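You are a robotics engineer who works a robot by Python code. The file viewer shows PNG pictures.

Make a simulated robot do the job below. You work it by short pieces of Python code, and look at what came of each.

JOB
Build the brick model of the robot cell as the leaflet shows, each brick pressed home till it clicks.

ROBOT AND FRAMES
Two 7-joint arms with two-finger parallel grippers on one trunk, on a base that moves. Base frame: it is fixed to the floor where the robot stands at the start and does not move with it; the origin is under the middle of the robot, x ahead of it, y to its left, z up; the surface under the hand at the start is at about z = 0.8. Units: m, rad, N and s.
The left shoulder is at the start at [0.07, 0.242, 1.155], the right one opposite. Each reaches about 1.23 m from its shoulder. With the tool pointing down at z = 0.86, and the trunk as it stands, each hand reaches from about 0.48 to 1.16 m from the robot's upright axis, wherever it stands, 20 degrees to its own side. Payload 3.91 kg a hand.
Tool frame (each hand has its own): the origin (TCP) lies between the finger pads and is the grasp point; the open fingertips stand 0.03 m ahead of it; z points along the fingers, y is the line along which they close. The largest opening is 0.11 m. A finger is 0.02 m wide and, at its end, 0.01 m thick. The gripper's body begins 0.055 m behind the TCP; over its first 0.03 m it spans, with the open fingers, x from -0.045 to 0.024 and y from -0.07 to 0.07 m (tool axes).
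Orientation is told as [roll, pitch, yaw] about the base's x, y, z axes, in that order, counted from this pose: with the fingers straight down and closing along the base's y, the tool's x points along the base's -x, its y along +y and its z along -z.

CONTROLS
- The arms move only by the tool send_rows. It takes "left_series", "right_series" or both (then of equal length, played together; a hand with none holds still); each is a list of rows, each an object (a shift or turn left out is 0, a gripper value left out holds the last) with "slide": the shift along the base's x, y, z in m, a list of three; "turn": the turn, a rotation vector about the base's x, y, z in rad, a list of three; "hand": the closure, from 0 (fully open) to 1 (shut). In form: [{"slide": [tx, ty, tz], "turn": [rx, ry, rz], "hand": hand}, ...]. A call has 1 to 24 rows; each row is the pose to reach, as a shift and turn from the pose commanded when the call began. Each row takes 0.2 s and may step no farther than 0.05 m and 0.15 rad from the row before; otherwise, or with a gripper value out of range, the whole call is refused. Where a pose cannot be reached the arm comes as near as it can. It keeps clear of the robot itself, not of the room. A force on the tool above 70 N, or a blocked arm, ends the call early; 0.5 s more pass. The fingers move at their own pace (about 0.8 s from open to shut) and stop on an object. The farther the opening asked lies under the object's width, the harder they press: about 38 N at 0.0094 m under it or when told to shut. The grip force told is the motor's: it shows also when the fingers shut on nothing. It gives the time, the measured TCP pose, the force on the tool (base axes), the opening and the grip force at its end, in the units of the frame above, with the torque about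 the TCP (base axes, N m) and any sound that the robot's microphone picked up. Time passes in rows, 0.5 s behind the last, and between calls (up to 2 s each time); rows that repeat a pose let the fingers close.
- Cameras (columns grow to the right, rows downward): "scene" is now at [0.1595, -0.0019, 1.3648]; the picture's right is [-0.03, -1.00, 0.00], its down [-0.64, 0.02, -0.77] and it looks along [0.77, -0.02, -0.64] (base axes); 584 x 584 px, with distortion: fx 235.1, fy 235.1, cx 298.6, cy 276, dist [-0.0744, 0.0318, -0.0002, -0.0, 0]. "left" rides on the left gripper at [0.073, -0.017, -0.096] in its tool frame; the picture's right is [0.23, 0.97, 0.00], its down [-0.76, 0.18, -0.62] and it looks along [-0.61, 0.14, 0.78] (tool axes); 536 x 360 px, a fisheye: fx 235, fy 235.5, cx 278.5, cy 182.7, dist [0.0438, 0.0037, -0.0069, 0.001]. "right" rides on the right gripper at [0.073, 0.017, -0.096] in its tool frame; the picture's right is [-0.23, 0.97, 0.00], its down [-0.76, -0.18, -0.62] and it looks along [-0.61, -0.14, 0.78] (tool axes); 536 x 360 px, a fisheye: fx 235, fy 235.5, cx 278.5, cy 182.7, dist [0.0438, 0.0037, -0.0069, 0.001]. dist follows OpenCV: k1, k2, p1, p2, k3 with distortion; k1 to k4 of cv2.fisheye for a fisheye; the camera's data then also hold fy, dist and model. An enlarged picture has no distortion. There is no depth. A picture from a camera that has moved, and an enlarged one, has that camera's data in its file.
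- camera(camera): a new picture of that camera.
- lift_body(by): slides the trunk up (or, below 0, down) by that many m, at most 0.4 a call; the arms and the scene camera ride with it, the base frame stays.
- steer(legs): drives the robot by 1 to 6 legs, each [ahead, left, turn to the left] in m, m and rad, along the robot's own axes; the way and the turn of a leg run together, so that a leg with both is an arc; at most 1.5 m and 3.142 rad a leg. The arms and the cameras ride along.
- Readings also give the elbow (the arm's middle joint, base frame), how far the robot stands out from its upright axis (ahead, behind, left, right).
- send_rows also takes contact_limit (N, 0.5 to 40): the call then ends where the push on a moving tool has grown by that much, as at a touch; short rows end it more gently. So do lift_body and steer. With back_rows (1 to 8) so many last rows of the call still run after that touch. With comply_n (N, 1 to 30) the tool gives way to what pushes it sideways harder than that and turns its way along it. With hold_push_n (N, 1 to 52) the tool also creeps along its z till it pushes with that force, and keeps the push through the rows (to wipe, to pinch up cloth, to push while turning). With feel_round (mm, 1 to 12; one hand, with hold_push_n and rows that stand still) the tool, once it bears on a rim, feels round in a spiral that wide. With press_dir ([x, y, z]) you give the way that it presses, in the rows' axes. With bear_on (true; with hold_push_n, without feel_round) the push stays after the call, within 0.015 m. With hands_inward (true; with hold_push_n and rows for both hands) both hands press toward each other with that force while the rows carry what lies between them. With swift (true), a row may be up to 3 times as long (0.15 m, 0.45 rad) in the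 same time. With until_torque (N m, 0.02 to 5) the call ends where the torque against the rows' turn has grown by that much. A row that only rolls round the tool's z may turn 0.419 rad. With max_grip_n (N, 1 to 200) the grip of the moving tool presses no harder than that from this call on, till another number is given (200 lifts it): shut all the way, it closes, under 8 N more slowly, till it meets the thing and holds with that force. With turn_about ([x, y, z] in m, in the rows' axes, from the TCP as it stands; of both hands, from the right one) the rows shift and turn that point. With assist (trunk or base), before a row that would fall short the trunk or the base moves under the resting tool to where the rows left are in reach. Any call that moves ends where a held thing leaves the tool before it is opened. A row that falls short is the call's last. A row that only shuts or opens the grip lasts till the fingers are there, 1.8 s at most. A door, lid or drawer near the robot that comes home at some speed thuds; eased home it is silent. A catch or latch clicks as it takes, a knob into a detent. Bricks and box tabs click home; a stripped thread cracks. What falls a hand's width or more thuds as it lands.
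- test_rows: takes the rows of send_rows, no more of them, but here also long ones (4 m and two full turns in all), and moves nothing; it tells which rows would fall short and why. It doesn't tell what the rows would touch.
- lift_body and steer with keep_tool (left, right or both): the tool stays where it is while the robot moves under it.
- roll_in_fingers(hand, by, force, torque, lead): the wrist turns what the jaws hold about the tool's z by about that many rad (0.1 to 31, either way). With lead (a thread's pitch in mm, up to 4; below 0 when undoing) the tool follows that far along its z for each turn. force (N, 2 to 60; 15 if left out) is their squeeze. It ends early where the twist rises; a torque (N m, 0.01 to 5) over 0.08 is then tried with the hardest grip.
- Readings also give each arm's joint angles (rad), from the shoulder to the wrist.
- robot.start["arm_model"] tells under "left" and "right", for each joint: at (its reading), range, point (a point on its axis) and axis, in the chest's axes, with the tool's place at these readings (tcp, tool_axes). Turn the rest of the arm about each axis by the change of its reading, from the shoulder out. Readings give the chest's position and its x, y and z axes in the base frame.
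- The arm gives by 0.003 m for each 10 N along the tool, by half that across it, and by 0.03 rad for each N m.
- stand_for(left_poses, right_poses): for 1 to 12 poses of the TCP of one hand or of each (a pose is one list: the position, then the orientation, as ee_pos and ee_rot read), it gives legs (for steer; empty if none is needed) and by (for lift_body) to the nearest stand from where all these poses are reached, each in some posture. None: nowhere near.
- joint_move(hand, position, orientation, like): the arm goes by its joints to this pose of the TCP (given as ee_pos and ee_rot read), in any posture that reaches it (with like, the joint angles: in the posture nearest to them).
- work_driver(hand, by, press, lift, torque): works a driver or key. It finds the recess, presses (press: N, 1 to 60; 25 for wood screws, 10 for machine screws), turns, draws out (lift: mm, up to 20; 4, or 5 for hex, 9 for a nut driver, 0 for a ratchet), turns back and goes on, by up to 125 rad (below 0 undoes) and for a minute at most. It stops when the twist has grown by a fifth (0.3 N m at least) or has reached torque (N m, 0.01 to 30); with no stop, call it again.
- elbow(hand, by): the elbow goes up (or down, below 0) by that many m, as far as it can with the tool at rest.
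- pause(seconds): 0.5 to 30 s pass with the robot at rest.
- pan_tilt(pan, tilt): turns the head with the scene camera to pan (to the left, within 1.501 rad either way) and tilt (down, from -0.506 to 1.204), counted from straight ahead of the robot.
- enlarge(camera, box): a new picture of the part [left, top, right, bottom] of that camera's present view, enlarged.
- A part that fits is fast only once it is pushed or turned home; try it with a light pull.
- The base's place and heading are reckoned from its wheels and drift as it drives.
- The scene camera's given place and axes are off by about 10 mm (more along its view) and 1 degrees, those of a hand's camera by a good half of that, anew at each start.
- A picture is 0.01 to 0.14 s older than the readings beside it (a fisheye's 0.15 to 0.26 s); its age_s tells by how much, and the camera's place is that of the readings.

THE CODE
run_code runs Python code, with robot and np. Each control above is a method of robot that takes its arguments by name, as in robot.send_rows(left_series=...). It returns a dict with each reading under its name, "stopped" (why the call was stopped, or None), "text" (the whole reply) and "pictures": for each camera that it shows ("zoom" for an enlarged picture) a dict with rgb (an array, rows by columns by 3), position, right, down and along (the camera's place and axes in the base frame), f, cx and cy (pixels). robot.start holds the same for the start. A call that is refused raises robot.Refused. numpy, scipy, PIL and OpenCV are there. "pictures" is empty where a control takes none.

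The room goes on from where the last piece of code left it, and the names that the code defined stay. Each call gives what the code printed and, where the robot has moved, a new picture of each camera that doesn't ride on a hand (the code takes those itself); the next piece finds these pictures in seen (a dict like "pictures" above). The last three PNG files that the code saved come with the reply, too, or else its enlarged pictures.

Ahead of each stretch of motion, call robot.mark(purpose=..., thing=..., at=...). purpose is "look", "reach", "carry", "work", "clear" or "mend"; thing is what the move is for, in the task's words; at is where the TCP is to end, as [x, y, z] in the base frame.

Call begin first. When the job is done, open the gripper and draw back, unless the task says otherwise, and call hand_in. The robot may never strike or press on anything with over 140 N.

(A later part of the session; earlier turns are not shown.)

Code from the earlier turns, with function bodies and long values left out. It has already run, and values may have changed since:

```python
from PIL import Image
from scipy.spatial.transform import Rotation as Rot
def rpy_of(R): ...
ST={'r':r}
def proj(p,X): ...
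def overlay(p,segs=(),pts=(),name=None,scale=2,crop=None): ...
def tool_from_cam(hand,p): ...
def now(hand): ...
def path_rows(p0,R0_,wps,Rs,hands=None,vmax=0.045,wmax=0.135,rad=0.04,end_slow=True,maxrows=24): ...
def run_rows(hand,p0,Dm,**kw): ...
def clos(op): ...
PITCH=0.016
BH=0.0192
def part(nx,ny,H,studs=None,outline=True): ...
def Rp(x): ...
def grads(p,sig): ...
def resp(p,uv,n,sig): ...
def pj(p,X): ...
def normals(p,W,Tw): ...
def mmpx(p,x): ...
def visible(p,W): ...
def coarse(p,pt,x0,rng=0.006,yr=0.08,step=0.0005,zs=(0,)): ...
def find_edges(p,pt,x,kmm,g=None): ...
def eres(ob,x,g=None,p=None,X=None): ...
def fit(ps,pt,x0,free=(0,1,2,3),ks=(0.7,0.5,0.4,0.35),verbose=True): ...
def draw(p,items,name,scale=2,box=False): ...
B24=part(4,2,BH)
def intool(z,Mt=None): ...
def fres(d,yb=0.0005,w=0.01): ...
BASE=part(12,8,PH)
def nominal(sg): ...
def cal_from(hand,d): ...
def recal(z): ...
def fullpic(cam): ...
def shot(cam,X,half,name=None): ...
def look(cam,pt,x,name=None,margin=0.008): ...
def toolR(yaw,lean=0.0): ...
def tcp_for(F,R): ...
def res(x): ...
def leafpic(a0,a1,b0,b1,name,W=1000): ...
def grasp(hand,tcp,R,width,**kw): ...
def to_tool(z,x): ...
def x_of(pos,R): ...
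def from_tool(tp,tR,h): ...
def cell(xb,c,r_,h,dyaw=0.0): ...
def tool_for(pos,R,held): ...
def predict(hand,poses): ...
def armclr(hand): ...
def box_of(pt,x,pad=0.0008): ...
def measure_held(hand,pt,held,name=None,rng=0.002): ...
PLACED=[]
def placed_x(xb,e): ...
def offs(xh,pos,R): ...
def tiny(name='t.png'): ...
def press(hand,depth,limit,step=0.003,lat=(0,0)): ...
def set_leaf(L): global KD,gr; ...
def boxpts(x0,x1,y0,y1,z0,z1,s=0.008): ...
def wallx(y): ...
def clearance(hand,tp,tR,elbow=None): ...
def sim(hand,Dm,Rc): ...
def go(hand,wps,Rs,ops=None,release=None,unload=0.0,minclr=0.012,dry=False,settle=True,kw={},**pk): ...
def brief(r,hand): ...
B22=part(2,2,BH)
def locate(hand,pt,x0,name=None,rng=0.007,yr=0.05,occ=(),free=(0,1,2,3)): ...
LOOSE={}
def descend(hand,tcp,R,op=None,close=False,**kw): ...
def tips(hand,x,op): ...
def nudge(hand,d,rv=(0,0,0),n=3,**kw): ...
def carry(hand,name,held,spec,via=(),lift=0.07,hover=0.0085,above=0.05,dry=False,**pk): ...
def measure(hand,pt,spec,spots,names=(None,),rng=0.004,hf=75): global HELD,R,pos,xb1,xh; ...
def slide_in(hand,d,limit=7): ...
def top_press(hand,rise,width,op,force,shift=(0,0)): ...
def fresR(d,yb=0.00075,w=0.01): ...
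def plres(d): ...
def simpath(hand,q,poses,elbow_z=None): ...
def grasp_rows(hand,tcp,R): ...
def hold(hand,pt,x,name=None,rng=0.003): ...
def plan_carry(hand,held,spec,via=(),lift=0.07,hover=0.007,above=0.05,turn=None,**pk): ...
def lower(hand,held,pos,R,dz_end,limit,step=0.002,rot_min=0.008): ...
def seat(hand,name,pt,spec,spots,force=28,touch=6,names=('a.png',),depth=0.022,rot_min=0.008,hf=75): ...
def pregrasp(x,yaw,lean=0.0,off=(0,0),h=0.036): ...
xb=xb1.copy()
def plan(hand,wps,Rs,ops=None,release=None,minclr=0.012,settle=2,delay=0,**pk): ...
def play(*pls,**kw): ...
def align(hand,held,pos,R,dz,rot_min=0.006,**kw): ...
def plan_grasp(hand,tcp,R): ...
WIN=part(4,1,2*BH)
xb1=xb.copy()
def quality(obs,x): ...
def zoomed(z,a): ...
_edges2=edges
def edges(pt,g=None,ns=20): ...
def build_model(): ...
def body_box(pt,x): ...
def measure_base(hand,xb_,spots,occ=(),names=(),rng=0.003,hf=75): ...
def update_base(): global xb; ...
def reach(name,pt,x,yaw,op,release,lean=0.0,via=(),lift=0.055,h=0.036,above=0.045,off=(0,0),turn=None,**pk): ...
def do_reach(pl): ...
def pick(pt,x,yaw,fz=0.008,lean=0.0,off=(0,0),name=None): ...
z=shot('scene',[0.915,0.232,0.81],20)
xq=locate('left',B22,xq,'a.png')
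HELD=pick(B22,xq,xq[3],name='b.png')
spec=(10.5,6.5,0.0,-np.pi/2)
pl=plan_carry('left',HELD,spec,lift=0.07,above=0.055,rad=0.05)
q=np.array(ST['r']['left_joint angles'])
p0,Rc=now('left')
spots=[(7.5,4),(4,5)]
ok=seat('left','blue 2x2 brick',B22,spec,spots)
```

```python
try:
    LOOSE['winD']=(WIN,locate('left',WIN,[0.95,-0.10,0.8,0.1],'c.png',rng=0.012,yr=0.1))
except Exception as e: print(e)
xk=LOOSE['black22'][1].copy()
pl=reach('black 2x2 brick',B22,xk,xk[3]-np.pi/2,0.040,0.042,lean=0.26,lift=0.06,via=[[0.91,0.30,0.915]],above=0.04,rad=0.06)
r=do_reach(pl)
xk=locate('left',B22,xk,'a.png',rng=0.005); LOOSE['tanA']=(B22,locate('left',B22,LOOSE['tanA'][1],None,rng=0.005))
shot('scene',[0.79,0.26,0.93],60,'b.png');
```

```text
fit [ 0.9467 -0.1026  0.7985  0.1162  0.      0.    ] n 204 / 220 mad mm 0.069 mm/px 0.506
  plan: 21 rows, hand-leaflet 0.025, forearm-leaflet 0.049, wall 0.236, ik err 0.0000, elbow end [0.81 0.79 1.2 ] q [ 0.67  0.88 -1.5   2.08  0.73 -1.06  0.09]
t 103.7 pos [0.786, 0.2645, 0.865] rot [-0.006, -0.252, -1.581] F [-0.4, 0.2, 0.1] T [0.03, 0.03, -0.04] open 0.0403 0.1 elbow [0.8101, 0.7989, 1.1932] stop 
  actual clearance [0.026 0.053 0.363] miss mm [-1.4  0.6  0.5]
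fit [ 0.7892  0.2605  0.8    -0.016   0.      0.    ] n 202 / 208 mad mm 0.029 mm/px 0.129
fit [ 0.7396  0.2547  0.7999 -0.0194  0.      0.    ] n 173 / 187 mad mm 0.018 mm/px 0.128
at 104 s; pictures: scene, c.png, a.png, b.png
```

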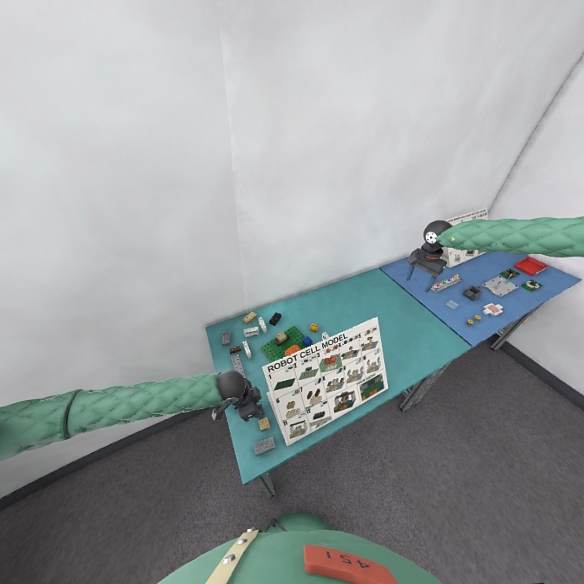

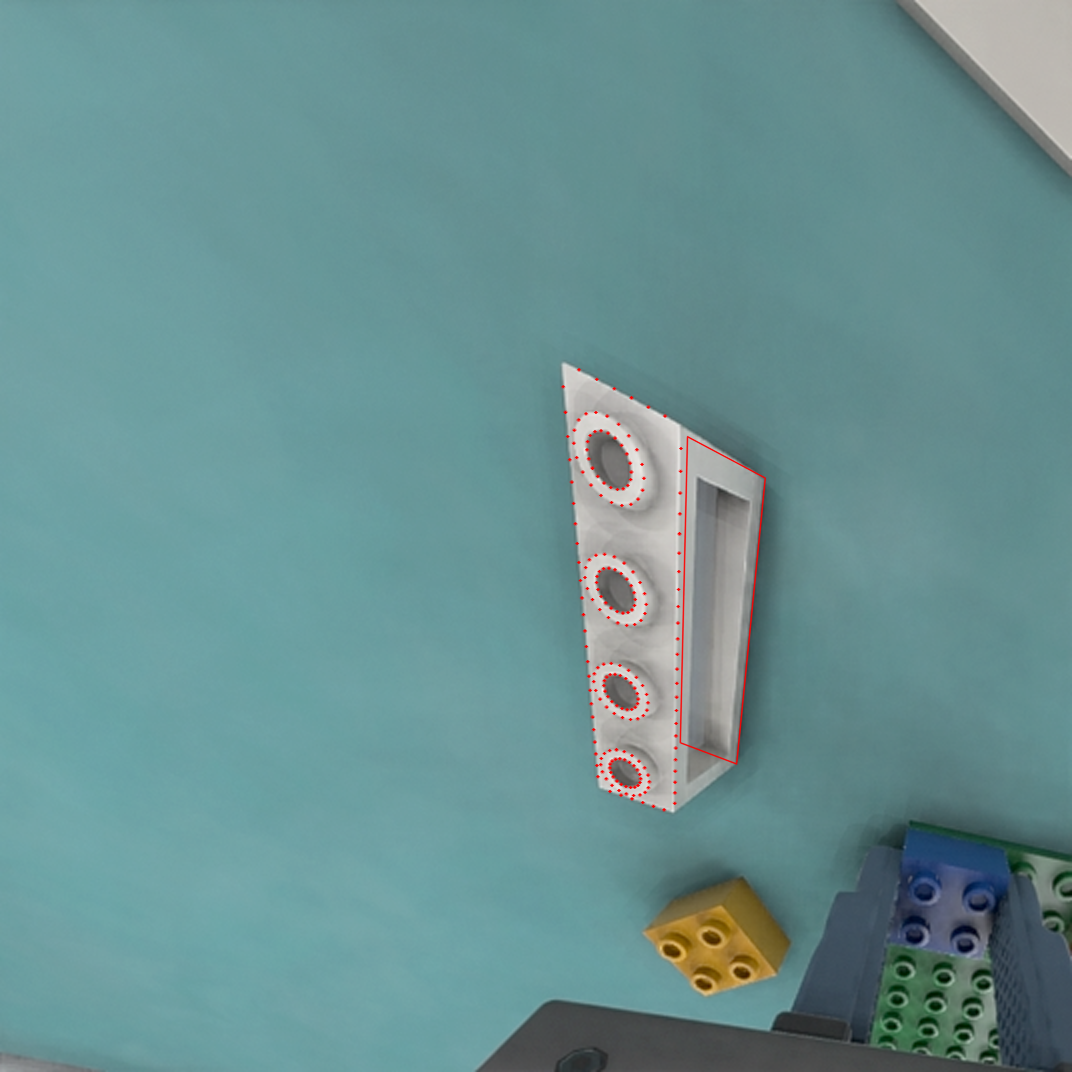

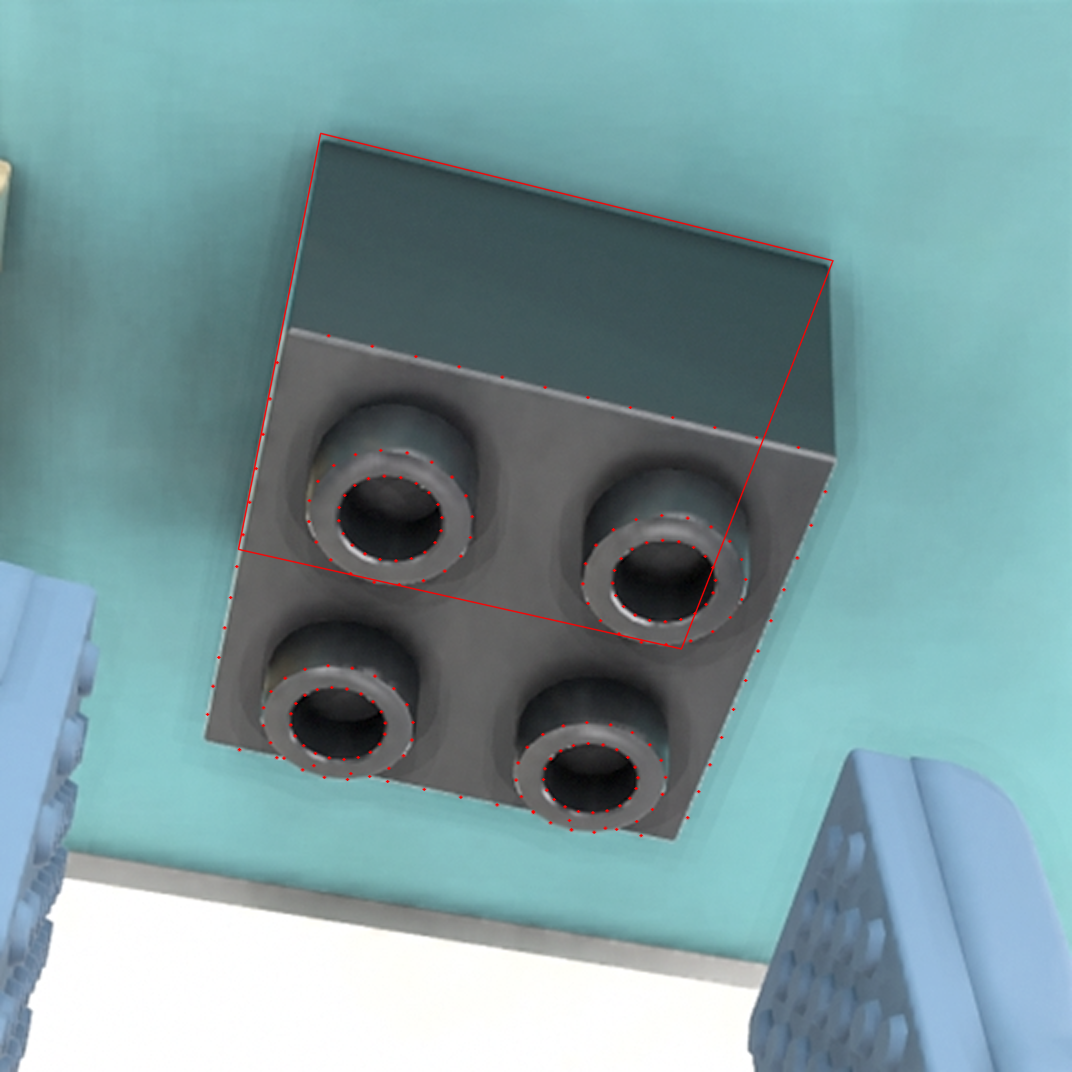

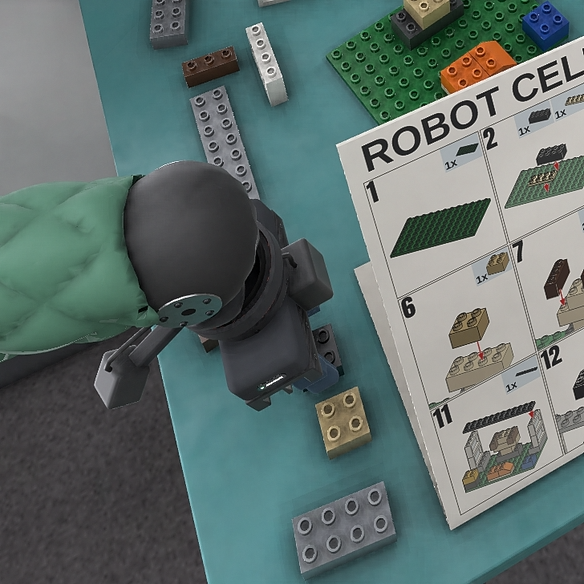

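```python
HELD=pick(B22,xk,xk[3]-np.pi/2,fz=0.009,lean=0.26,off=(0,-0.001),name='b.png')
spec=(0.5,6.5,0.0,-np.pi/2)
print(rpy_of(tool_for(*cell(xb,*spec),HELD)[1]))
pl=plan_carry('left',HELD,spec,lift=[0,0.008,0.06],via=[[0.915,0.27,0.90]],above=0.045,rad=0.05)
robot.mark(purpose='carry',thing='black 2x2 brick',at=pl['at']); r=play(pl)
spots=[(1.5,3),(4,4.5)]
measure('left',B22,spec,spots,names=(None,'c.png'))
ok=seat('left','black 2x2 brick',B22,spec,spots)
if ok: PLACED.append(('black 2x2',B22,*spec)); update_base()
```

```text
t 105.5 pos [0.7889, 0.2654, 0.8379] rot [0.004, -0.263, -1.593] F [-1.0, -0.3, 0.7] T [-0.04, 0.02, 0.05] open 0.0306 37.7 elbow [0.8047, 0.7947, 1.1847] stop 
fit [ 0.7892  0.2588  0.7997 -0.0188  0.      0.001 ] n 169 / 186 mad mm 0.033 mm/px 0.125
  in hand mm [ 3.69 -0.12 38.53] up in tool [-0.2614  0.0053 -0.9652] x in tool [0.0038 1.     0.0045]
[ 0.00552721 -0.2644994  -1.29852466]
  plan: 13 rows, hand-leaflet 0.030, forearm-leaflet 0.058, wall 0.260, ik err 0.0000, elbow end [0.85 0.67 1.16] q [ 0.76  0.63 -1.39  1.72  0.82 -1.11  0.21]
t 108.5 pos [0.9329, 0.1428, 0.8528] rot [0.009, -0.264, -1.297] F [-0.2, 0.2, -0.1] T [0.02, 0.03, 0.0] open 0.0306 37.8 elbow [0.8504, 0.6798, 1.164] stop 
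  actual clearance [0.049 0.076 0.261] miss mm [-0.5  1.1  1.8]
fit [ 0.9352  0.137   0.8143  0.2787 -0.0039 -0.0024] n 166 / 187 mad mm 0.030 mm/px 0.123
  slip mm [-0.24  0.02  0.27] rot [-0.0002 -0.0045  0.0009]
  plate [ 1.0025  0.0711  0.8001  1.8447 -0.0031  0.0024] quality 0.59
offset mm [-0.52 -1.83 -7.84] rot [ 0.0007  0.0048 -0.0048]
t 110.0 pos [0.9346, 0.143, 0.8466] rot [0.007, -0.264, -1.297] F [0.1, 0.6, 1.2] T [-0.05, -0.02, 0.02] open 0.0306 38.0 elbow [0.8508, 0.6768, 1.1611] stop stopped in row 5 (left hand): the force on the tool changed by as much as w
fit [ 0.9359  0.1355  0.8085  0.2774 -0.0042 -0.0028] n 173 / 187 mad mm 0.026 mm/px 0.123
  slip mm [ 0.02 -0.04 -0.04] rot [ 0.0015 -0.0004  0.0002]
  plate [ 1.0035  0.0715  0.7995  1.8425 -0.0022  0.0012] quality 0.59
offset mm [-0.03  0.25 -2.64] rot [ 0.002   0.0039 -0.0057]
t 111.9 pos [0.9358, 0.1416, 0.8448] rot [0.006, -0.264, -1.296] F [0.8, 0.1, 2.4] T [-0.03, 0.05, 0.04] open 0.0306 38.0 elbow [0.8501, 0.6744, 1.158] stop stopped in row 7 (left hand): the force on the tool changed by as much as w
  >> ['heard: click']
fit [ 0.9356  0.136   0.8062  0.2752 -0.0017  0.0027] n 173 / 187 mad mm 0.028 mm/px 0.123
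  slip mm [ 0.09 -0.02 -0.13] rot [0.0009 0.0019 0.0001]
  plate [ 1.0033  0.0721  0.7998  1.8439 -0.0001  0.0017] quality 0.63
offset mm [-0.02  0.18  0.06] rot [ 0.0015 -0.0011 -0.0021]
clicked True
at 112 s; pictures: scene, b.png, c.png, a.png
```

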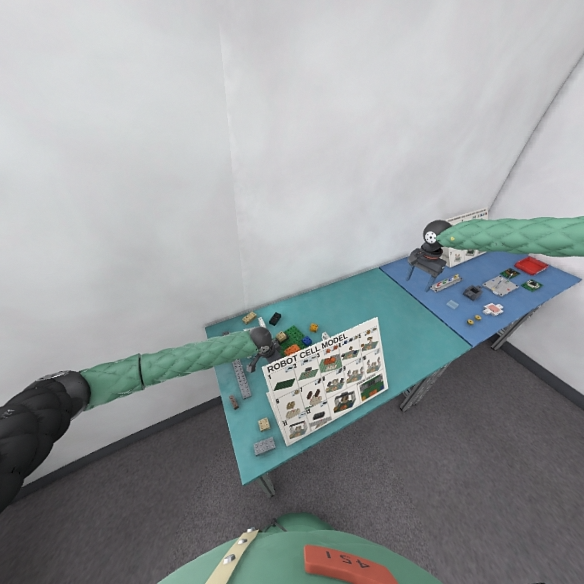

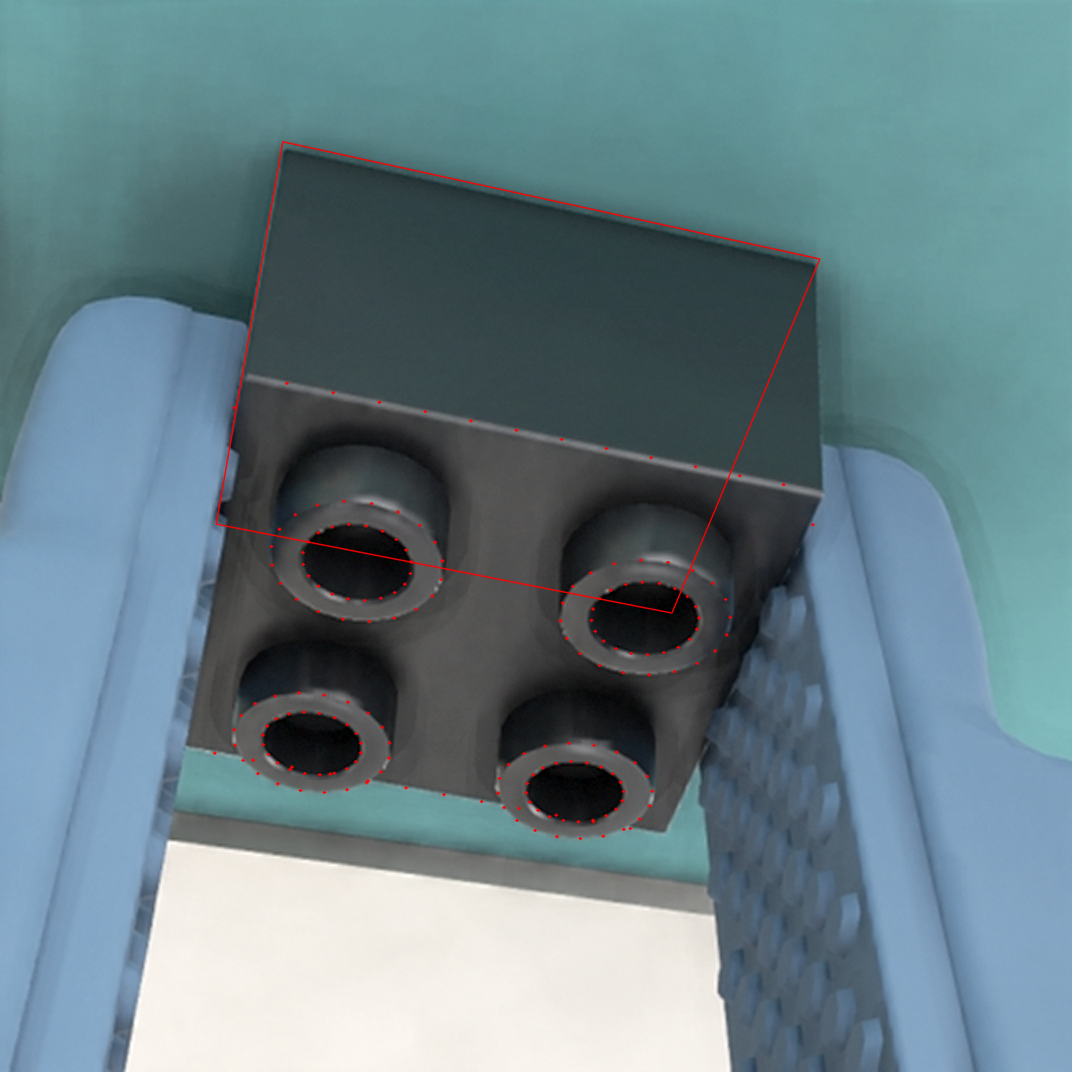

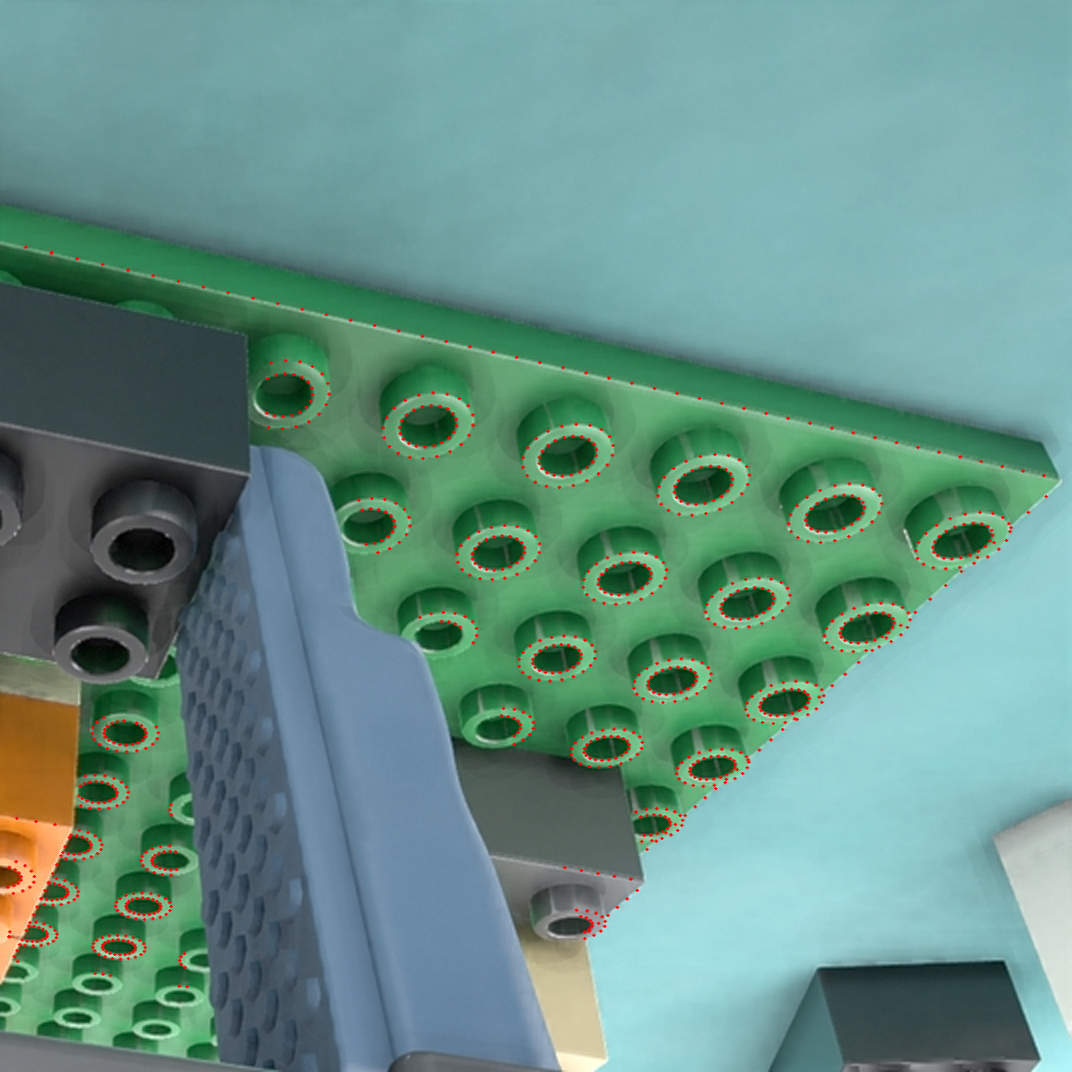

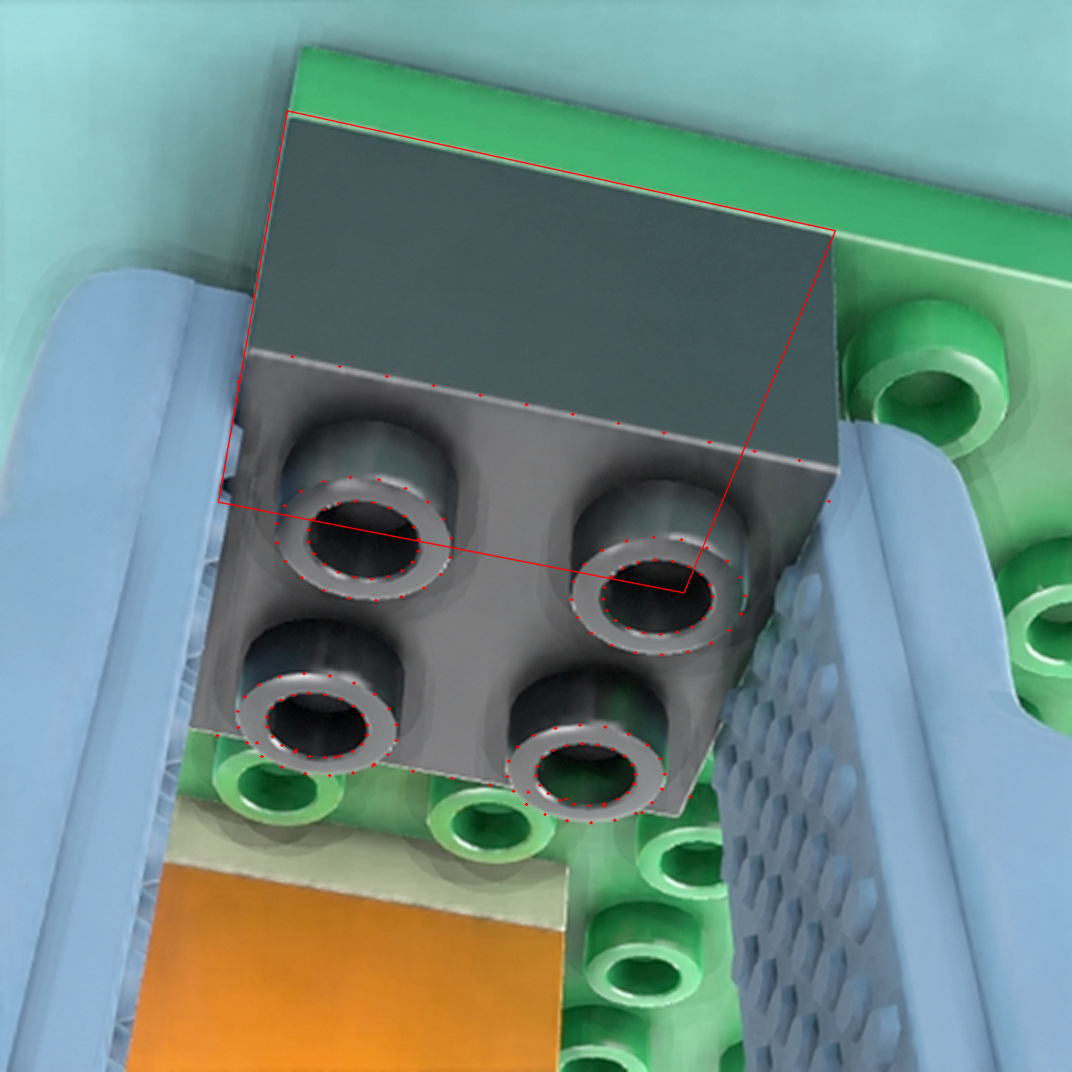

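```python
def scene_locate(pt,x0,rng=0.012,yr=0.2,half=20,name=None):
    z=shot('scene',[x0[0],x0[1],0.8+pt['H']],half); x=coarse(z,pt,np.array(x0[:4],float),rng=rng,yr=yr,step=0.001); x,_=fit(z,pt,x,free=(0,1,3))
    if name: draw(z,[(pt,x)],name,scale=1)
    x[:2]+=[0.001,-0.001]; return x
xy=scene_locate(B22,[1.037,-0.078,0.8,-0.72],name='c.png')
pl=reach('yellow 2x2 brick',B22,xy,xy[3],0.046,0.042,lift=0.065,above=0.045); r=do_reach(pl)
xy=locate('left',B22,xy,'a.png',rng=0.008)
HELD=pick(B22,xy,xy[3],name='b.png')
```

```text
fit [ 1.0382 -0.0821  0.8    -0.7336  0.      0.    ] n 194 / 208 mad mm 0.092 mm/px 0.325
  plan: 13 rows, hand-leaflet 0.052, forearm-leaflet 0.075, wall 0.157, ik err 0.0000, elbow end [0.86 0.37 1.17] q [ 0.93  0.1  -1.31  1.    0.94 -1.38  0.53]
t 115.4 pos [1.0385, -0.0834, 0.8656] rot [0.0, -0.002, -0.735] F [0.3, -0.5, 0.7] T [-0.01, -0.02, 0.02] open 0.0463 0.2 elbow [0.8591, 0.3859, 1.1682] stop 
  actual clearance [0.15  0.077 0.158] miss mm [-1.   0.8 -0.5]
fit [ 1.0358 -0.0791  0.7999 -0.7294  0.      0.    ] n 203 / 208 mad mm 0.024 mm/px 0.146
t 117.1 pos [1.0366, -0.0811, 0.8378] rot [0.0, 0.001, -0.735] F [-0.1, 0.6, 0.3] T [0.0, 0.04, 0.01] open 0.0304 37.8 elbow [0.8538, 0.3804, 1.1627] stop 
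fit [ 1.0357 -0.0797  0.7995 -0.74   -0.0059  0.0002] n 187 / 188 mad mm 0.029 mm/px 0.130
  in hand mm [ 0.52 -0.13 38.38] up in tool [ 0.0047  0.0049 -1.    ] x in tool [-1.     -0.0054 -0.0047]
at 117 s; pictures: scene, c.png, a.png, b.png
```

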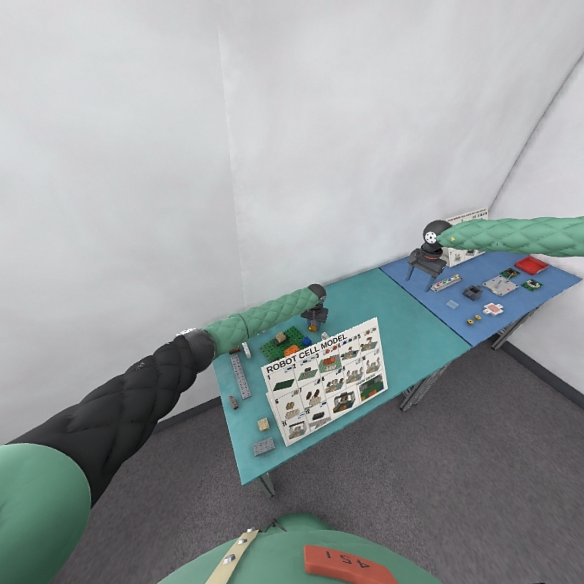

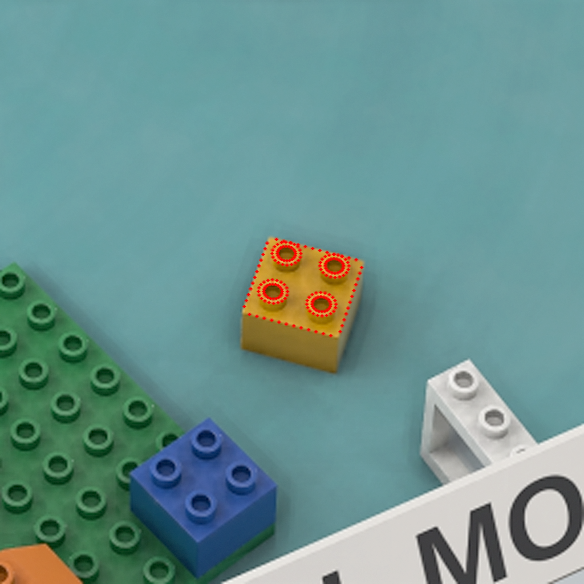

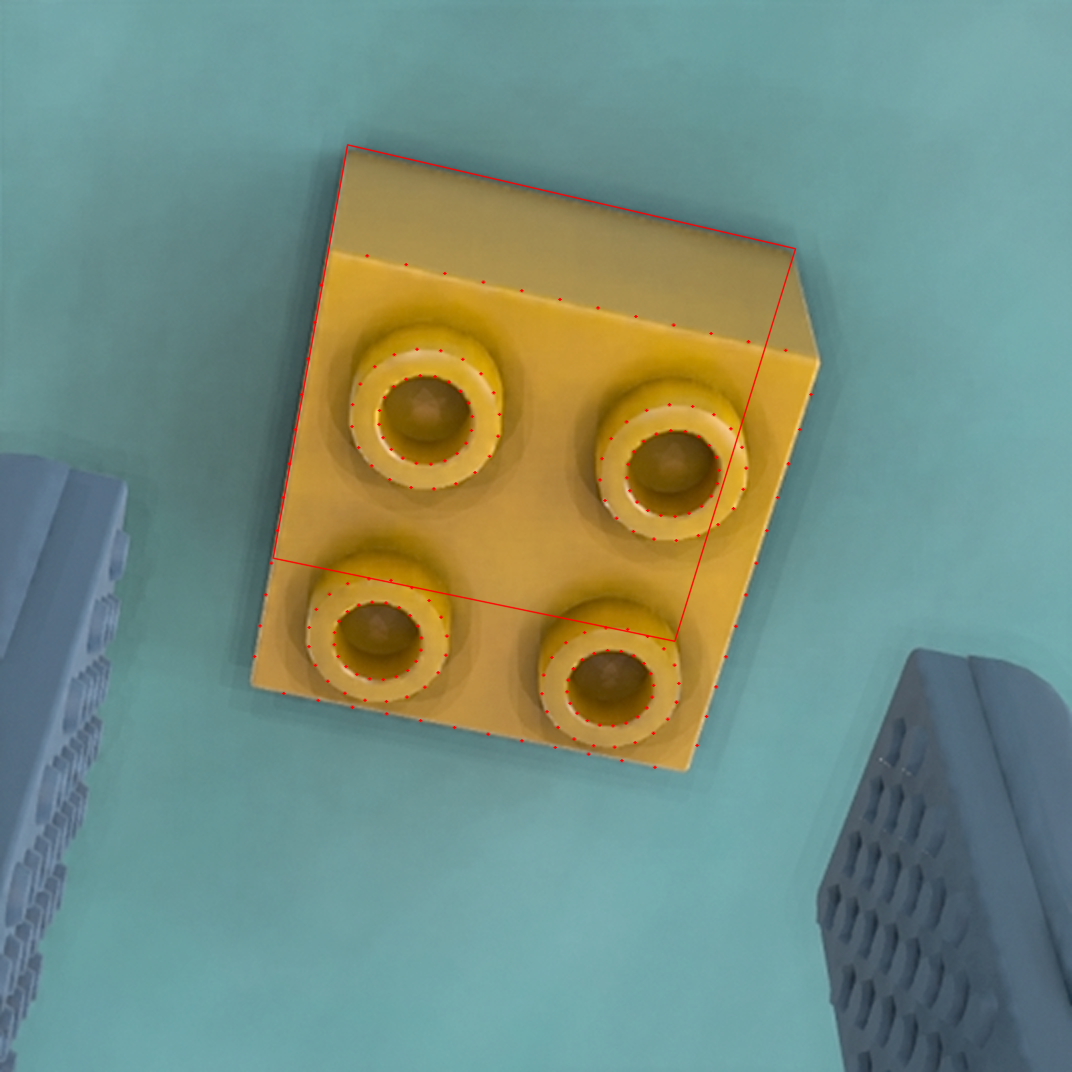

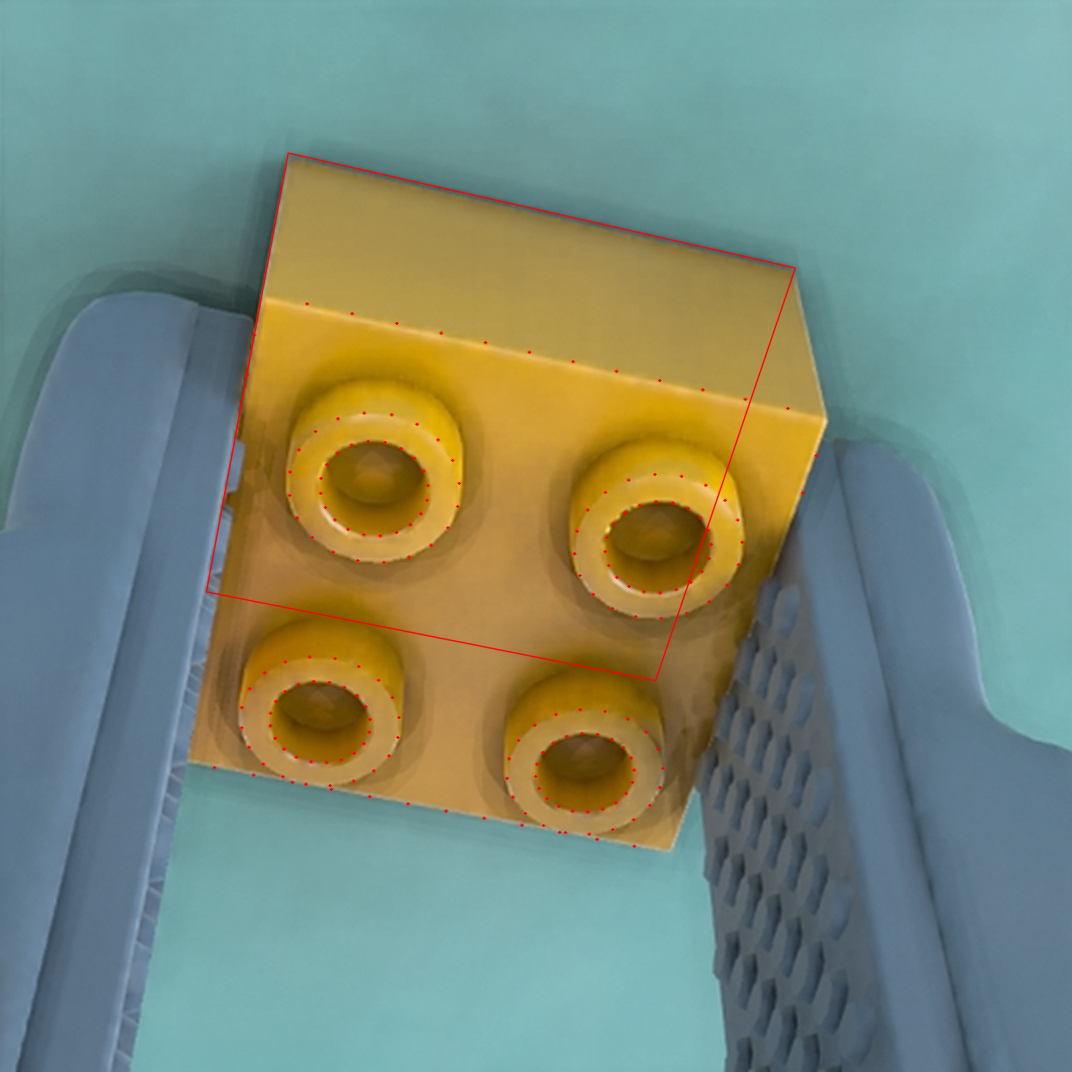

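```python
spec=(0.5,6.5,BH,np.pi)
pl=plan_carry('left',HELD,spec,lift=0.072,above=0.04,rad=0.05)
robot.mark(purpose='carry',thing='yellow 2x2 brick',at=pl['at']); r=play(pl)
spots=[(1.5,3),(4,5)]
measure('left',B22,spec,spots,names=(None,'c.png'))
ok=seat('left','yellow 2x2 brick',B22,spec,spots)
if ok: PLACED.append(('yellow 2x2',B22,*spec)); update_base()
```

```text
plan: 13 rows, hand-leaflet 0.055, forearm-leaflet 0.074, wall 0.160, ik err 0.0000, elbow end [0.88 0.62 1.17] q [ 0.84  0.56 -1.42  1.67  0.93 -1.39  0.22]
t 119.8 pos [0.9345, 0.1356, 0.871] rot [0.004, 0.002, -1.284] F [-0.6, 0.8, -1.0] T [0.0, -0.02, 0.02] open 0.0304 38.3 elbow [0.8726, 0.6281, 1.1692] stop 
  actual clearance [0.054 0.08  0.256] miss mm [-1.3  1.4 -0.3]
fit [ 0.9343  0.1374  0.8316 -1.2891 -0.0034 -0.0019] n 184 / 188 mad mm 0.025 mm/px 0.130
  slip mm [-0.08  0.07  0.02] rot [-0.0023 -0.0027 -0.0017]
  plate [ 1.0022  0.0729  0.7994  1.846  -0.0025  0.002 ] quality 0.68
offset mm [ 0.01 -0.49 -6.63] rot [ 0.0009  0.0039 -0.0064]
t 121.4 pos [0.9353, 0.134, 0.8664] rot [0.004, 0.002, -1.284] F [0.4, -0.1, 0.8] T [-0.01, 0.04, -0.01] open 0.0304 37.7 elbow [0.8701, 0.6267, 1.1675] stop stopped in row 5 (left hand): the force on the tool changed by as much as w
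fit [ 0.9347  0.1354  0.8285 -1.2884 -0.0003 -0.0012] n 184 / 188 mad mm 0.025 mm/px 0.130
  slip mm [-0.01  0.01  0.02] rot [-0.0002 -0.0001 -0.0001]
  plate [1.0027 0.0719 0.8    1.8495 0.0006 0.0021] quality 0.68
offset mm [-0.07  0.23 -2.73] rot [ 0.001   0.0033 -0.0037]
t 123.3 pos [0.937, 0.1331, 0.8633] rot [0.002, 0.004, -1.284] F [1.4, -0.7, 2.3] T [0.01, 0.04, 0.0] open 0.0304 38.0 elbow [0.8689, 0.6246, 1.1674] stop stopped in row 7 (left hand): the force on the tool changed by as much as w
  >> ['heard: click']
fit [ 0.936   0.1346  0.8254 -1.2878 -0.0014  0.0003] n 182 / 188 mad mm 0.025 mm/px 0.130
  slip mm [ 0.03 -0.01 -0.01] rot [ 0.0008  0.0016 -0.0001]
  plate [ 1.0041  0.0711  0.8001  1.8497 -0.0029  0.0013] quality 0.68
offset mm [-0.02  0.24  0.17] rot [-0.0015  0.001  -0.0041]
clicked True
at 124 s; pictures: scene, c.png, a.png
```

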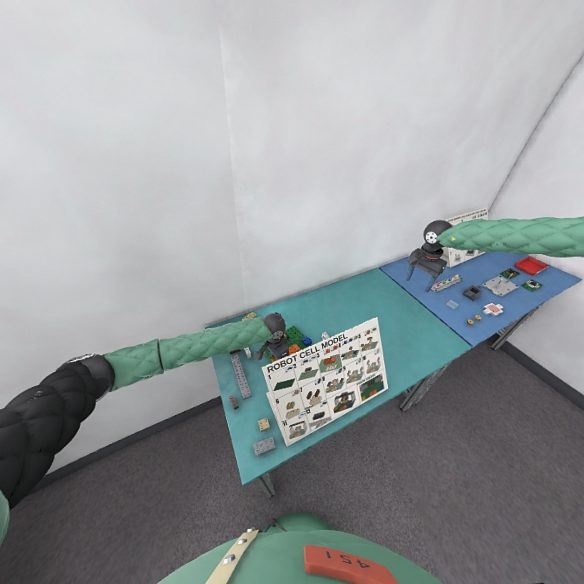

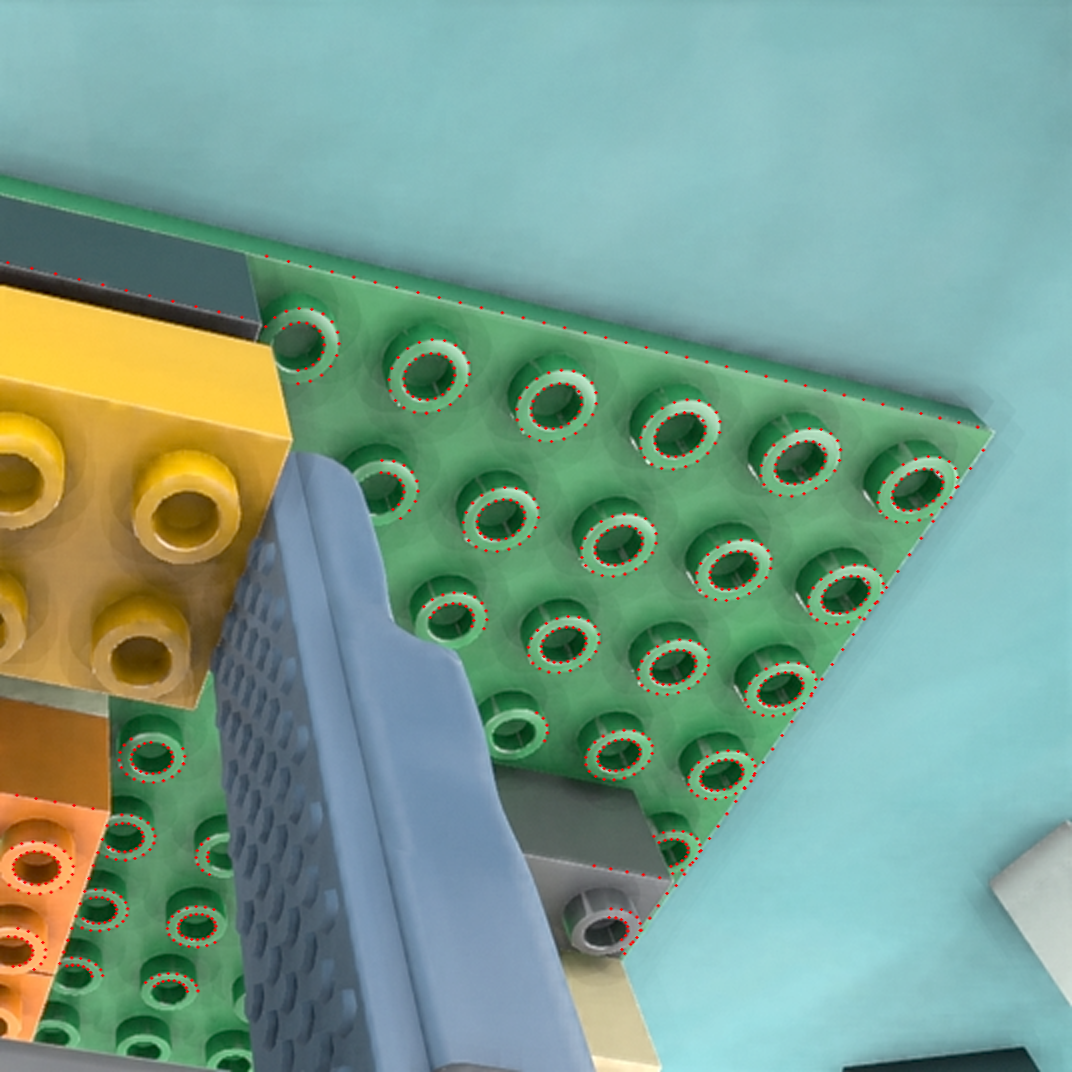

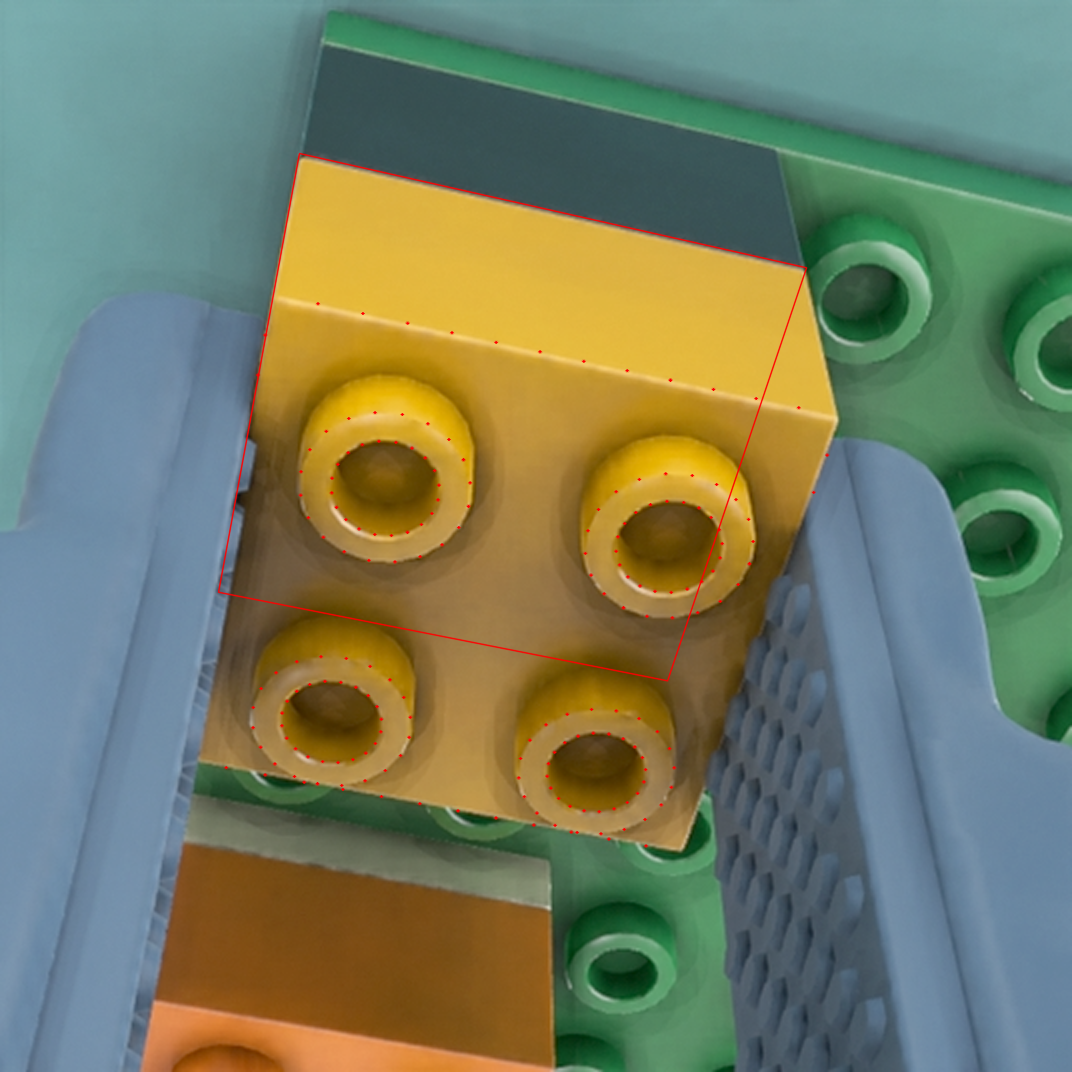

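```python
xt4=np.array([1.2135,0.179,0.7997,2.019,0,0]); yaw=xt4[3]-np.pi/2
print(np.round(clearance('left',tcp_for(xt4[:3]+[0,0,0.009],toolR(yaw,0.38)),toolR(yaw,0.38)),3))
pl=reach('tan 2x4 brick',B24,xt4,yaw,0.080,0.042,lean=0.38,lift=0.05,h=0.04,above=0.045,via=[[1.15,0.17,0.925]],off=(-0.002,-0.001)); r=do_reach(pl)
xt4=locate('left',B24,xt4,'a.png',rng=0.006)
p=fullpic('left'); Image.fromarray(p['rgb']).resize((1072,720),Image.LANCZOS).save('left.png')
shot('scene',[1.2,0.18,0.9],45,'b.png');
```

```text
[0.264 9.    0.016]
  plan: 20 rows, hand-leaflet 0.059, forearm-leaflet 0.083, wall 0.018, ik err 0.0000, elbow end [0.87 0.55 1.14] q [ 0.8   0.41 -1.08  1.19  0.5  -1.4   1.55]
t 128.1 pos [1.2008, 0.1737, 0.8667] rot [0.005, -0.385, 0.446] F [0.1, 0.2, -0.7] T [-0.02, -0.03, 0.02] open 0.0796 0.1 elbow [0.8575, 0.5634, 1.1421] stop 
  actual clearance [0.27  0.191 0.018] miss mm [ 0.4  0.6 -1.3]
fit [1.2155 0.1781 0.7989 2.019  0.     0.    ] n 359 / 392 mad mm 0.024 mm/px 0.207
at 128 s; pictures: scene, a.png, left.png, b.png
```

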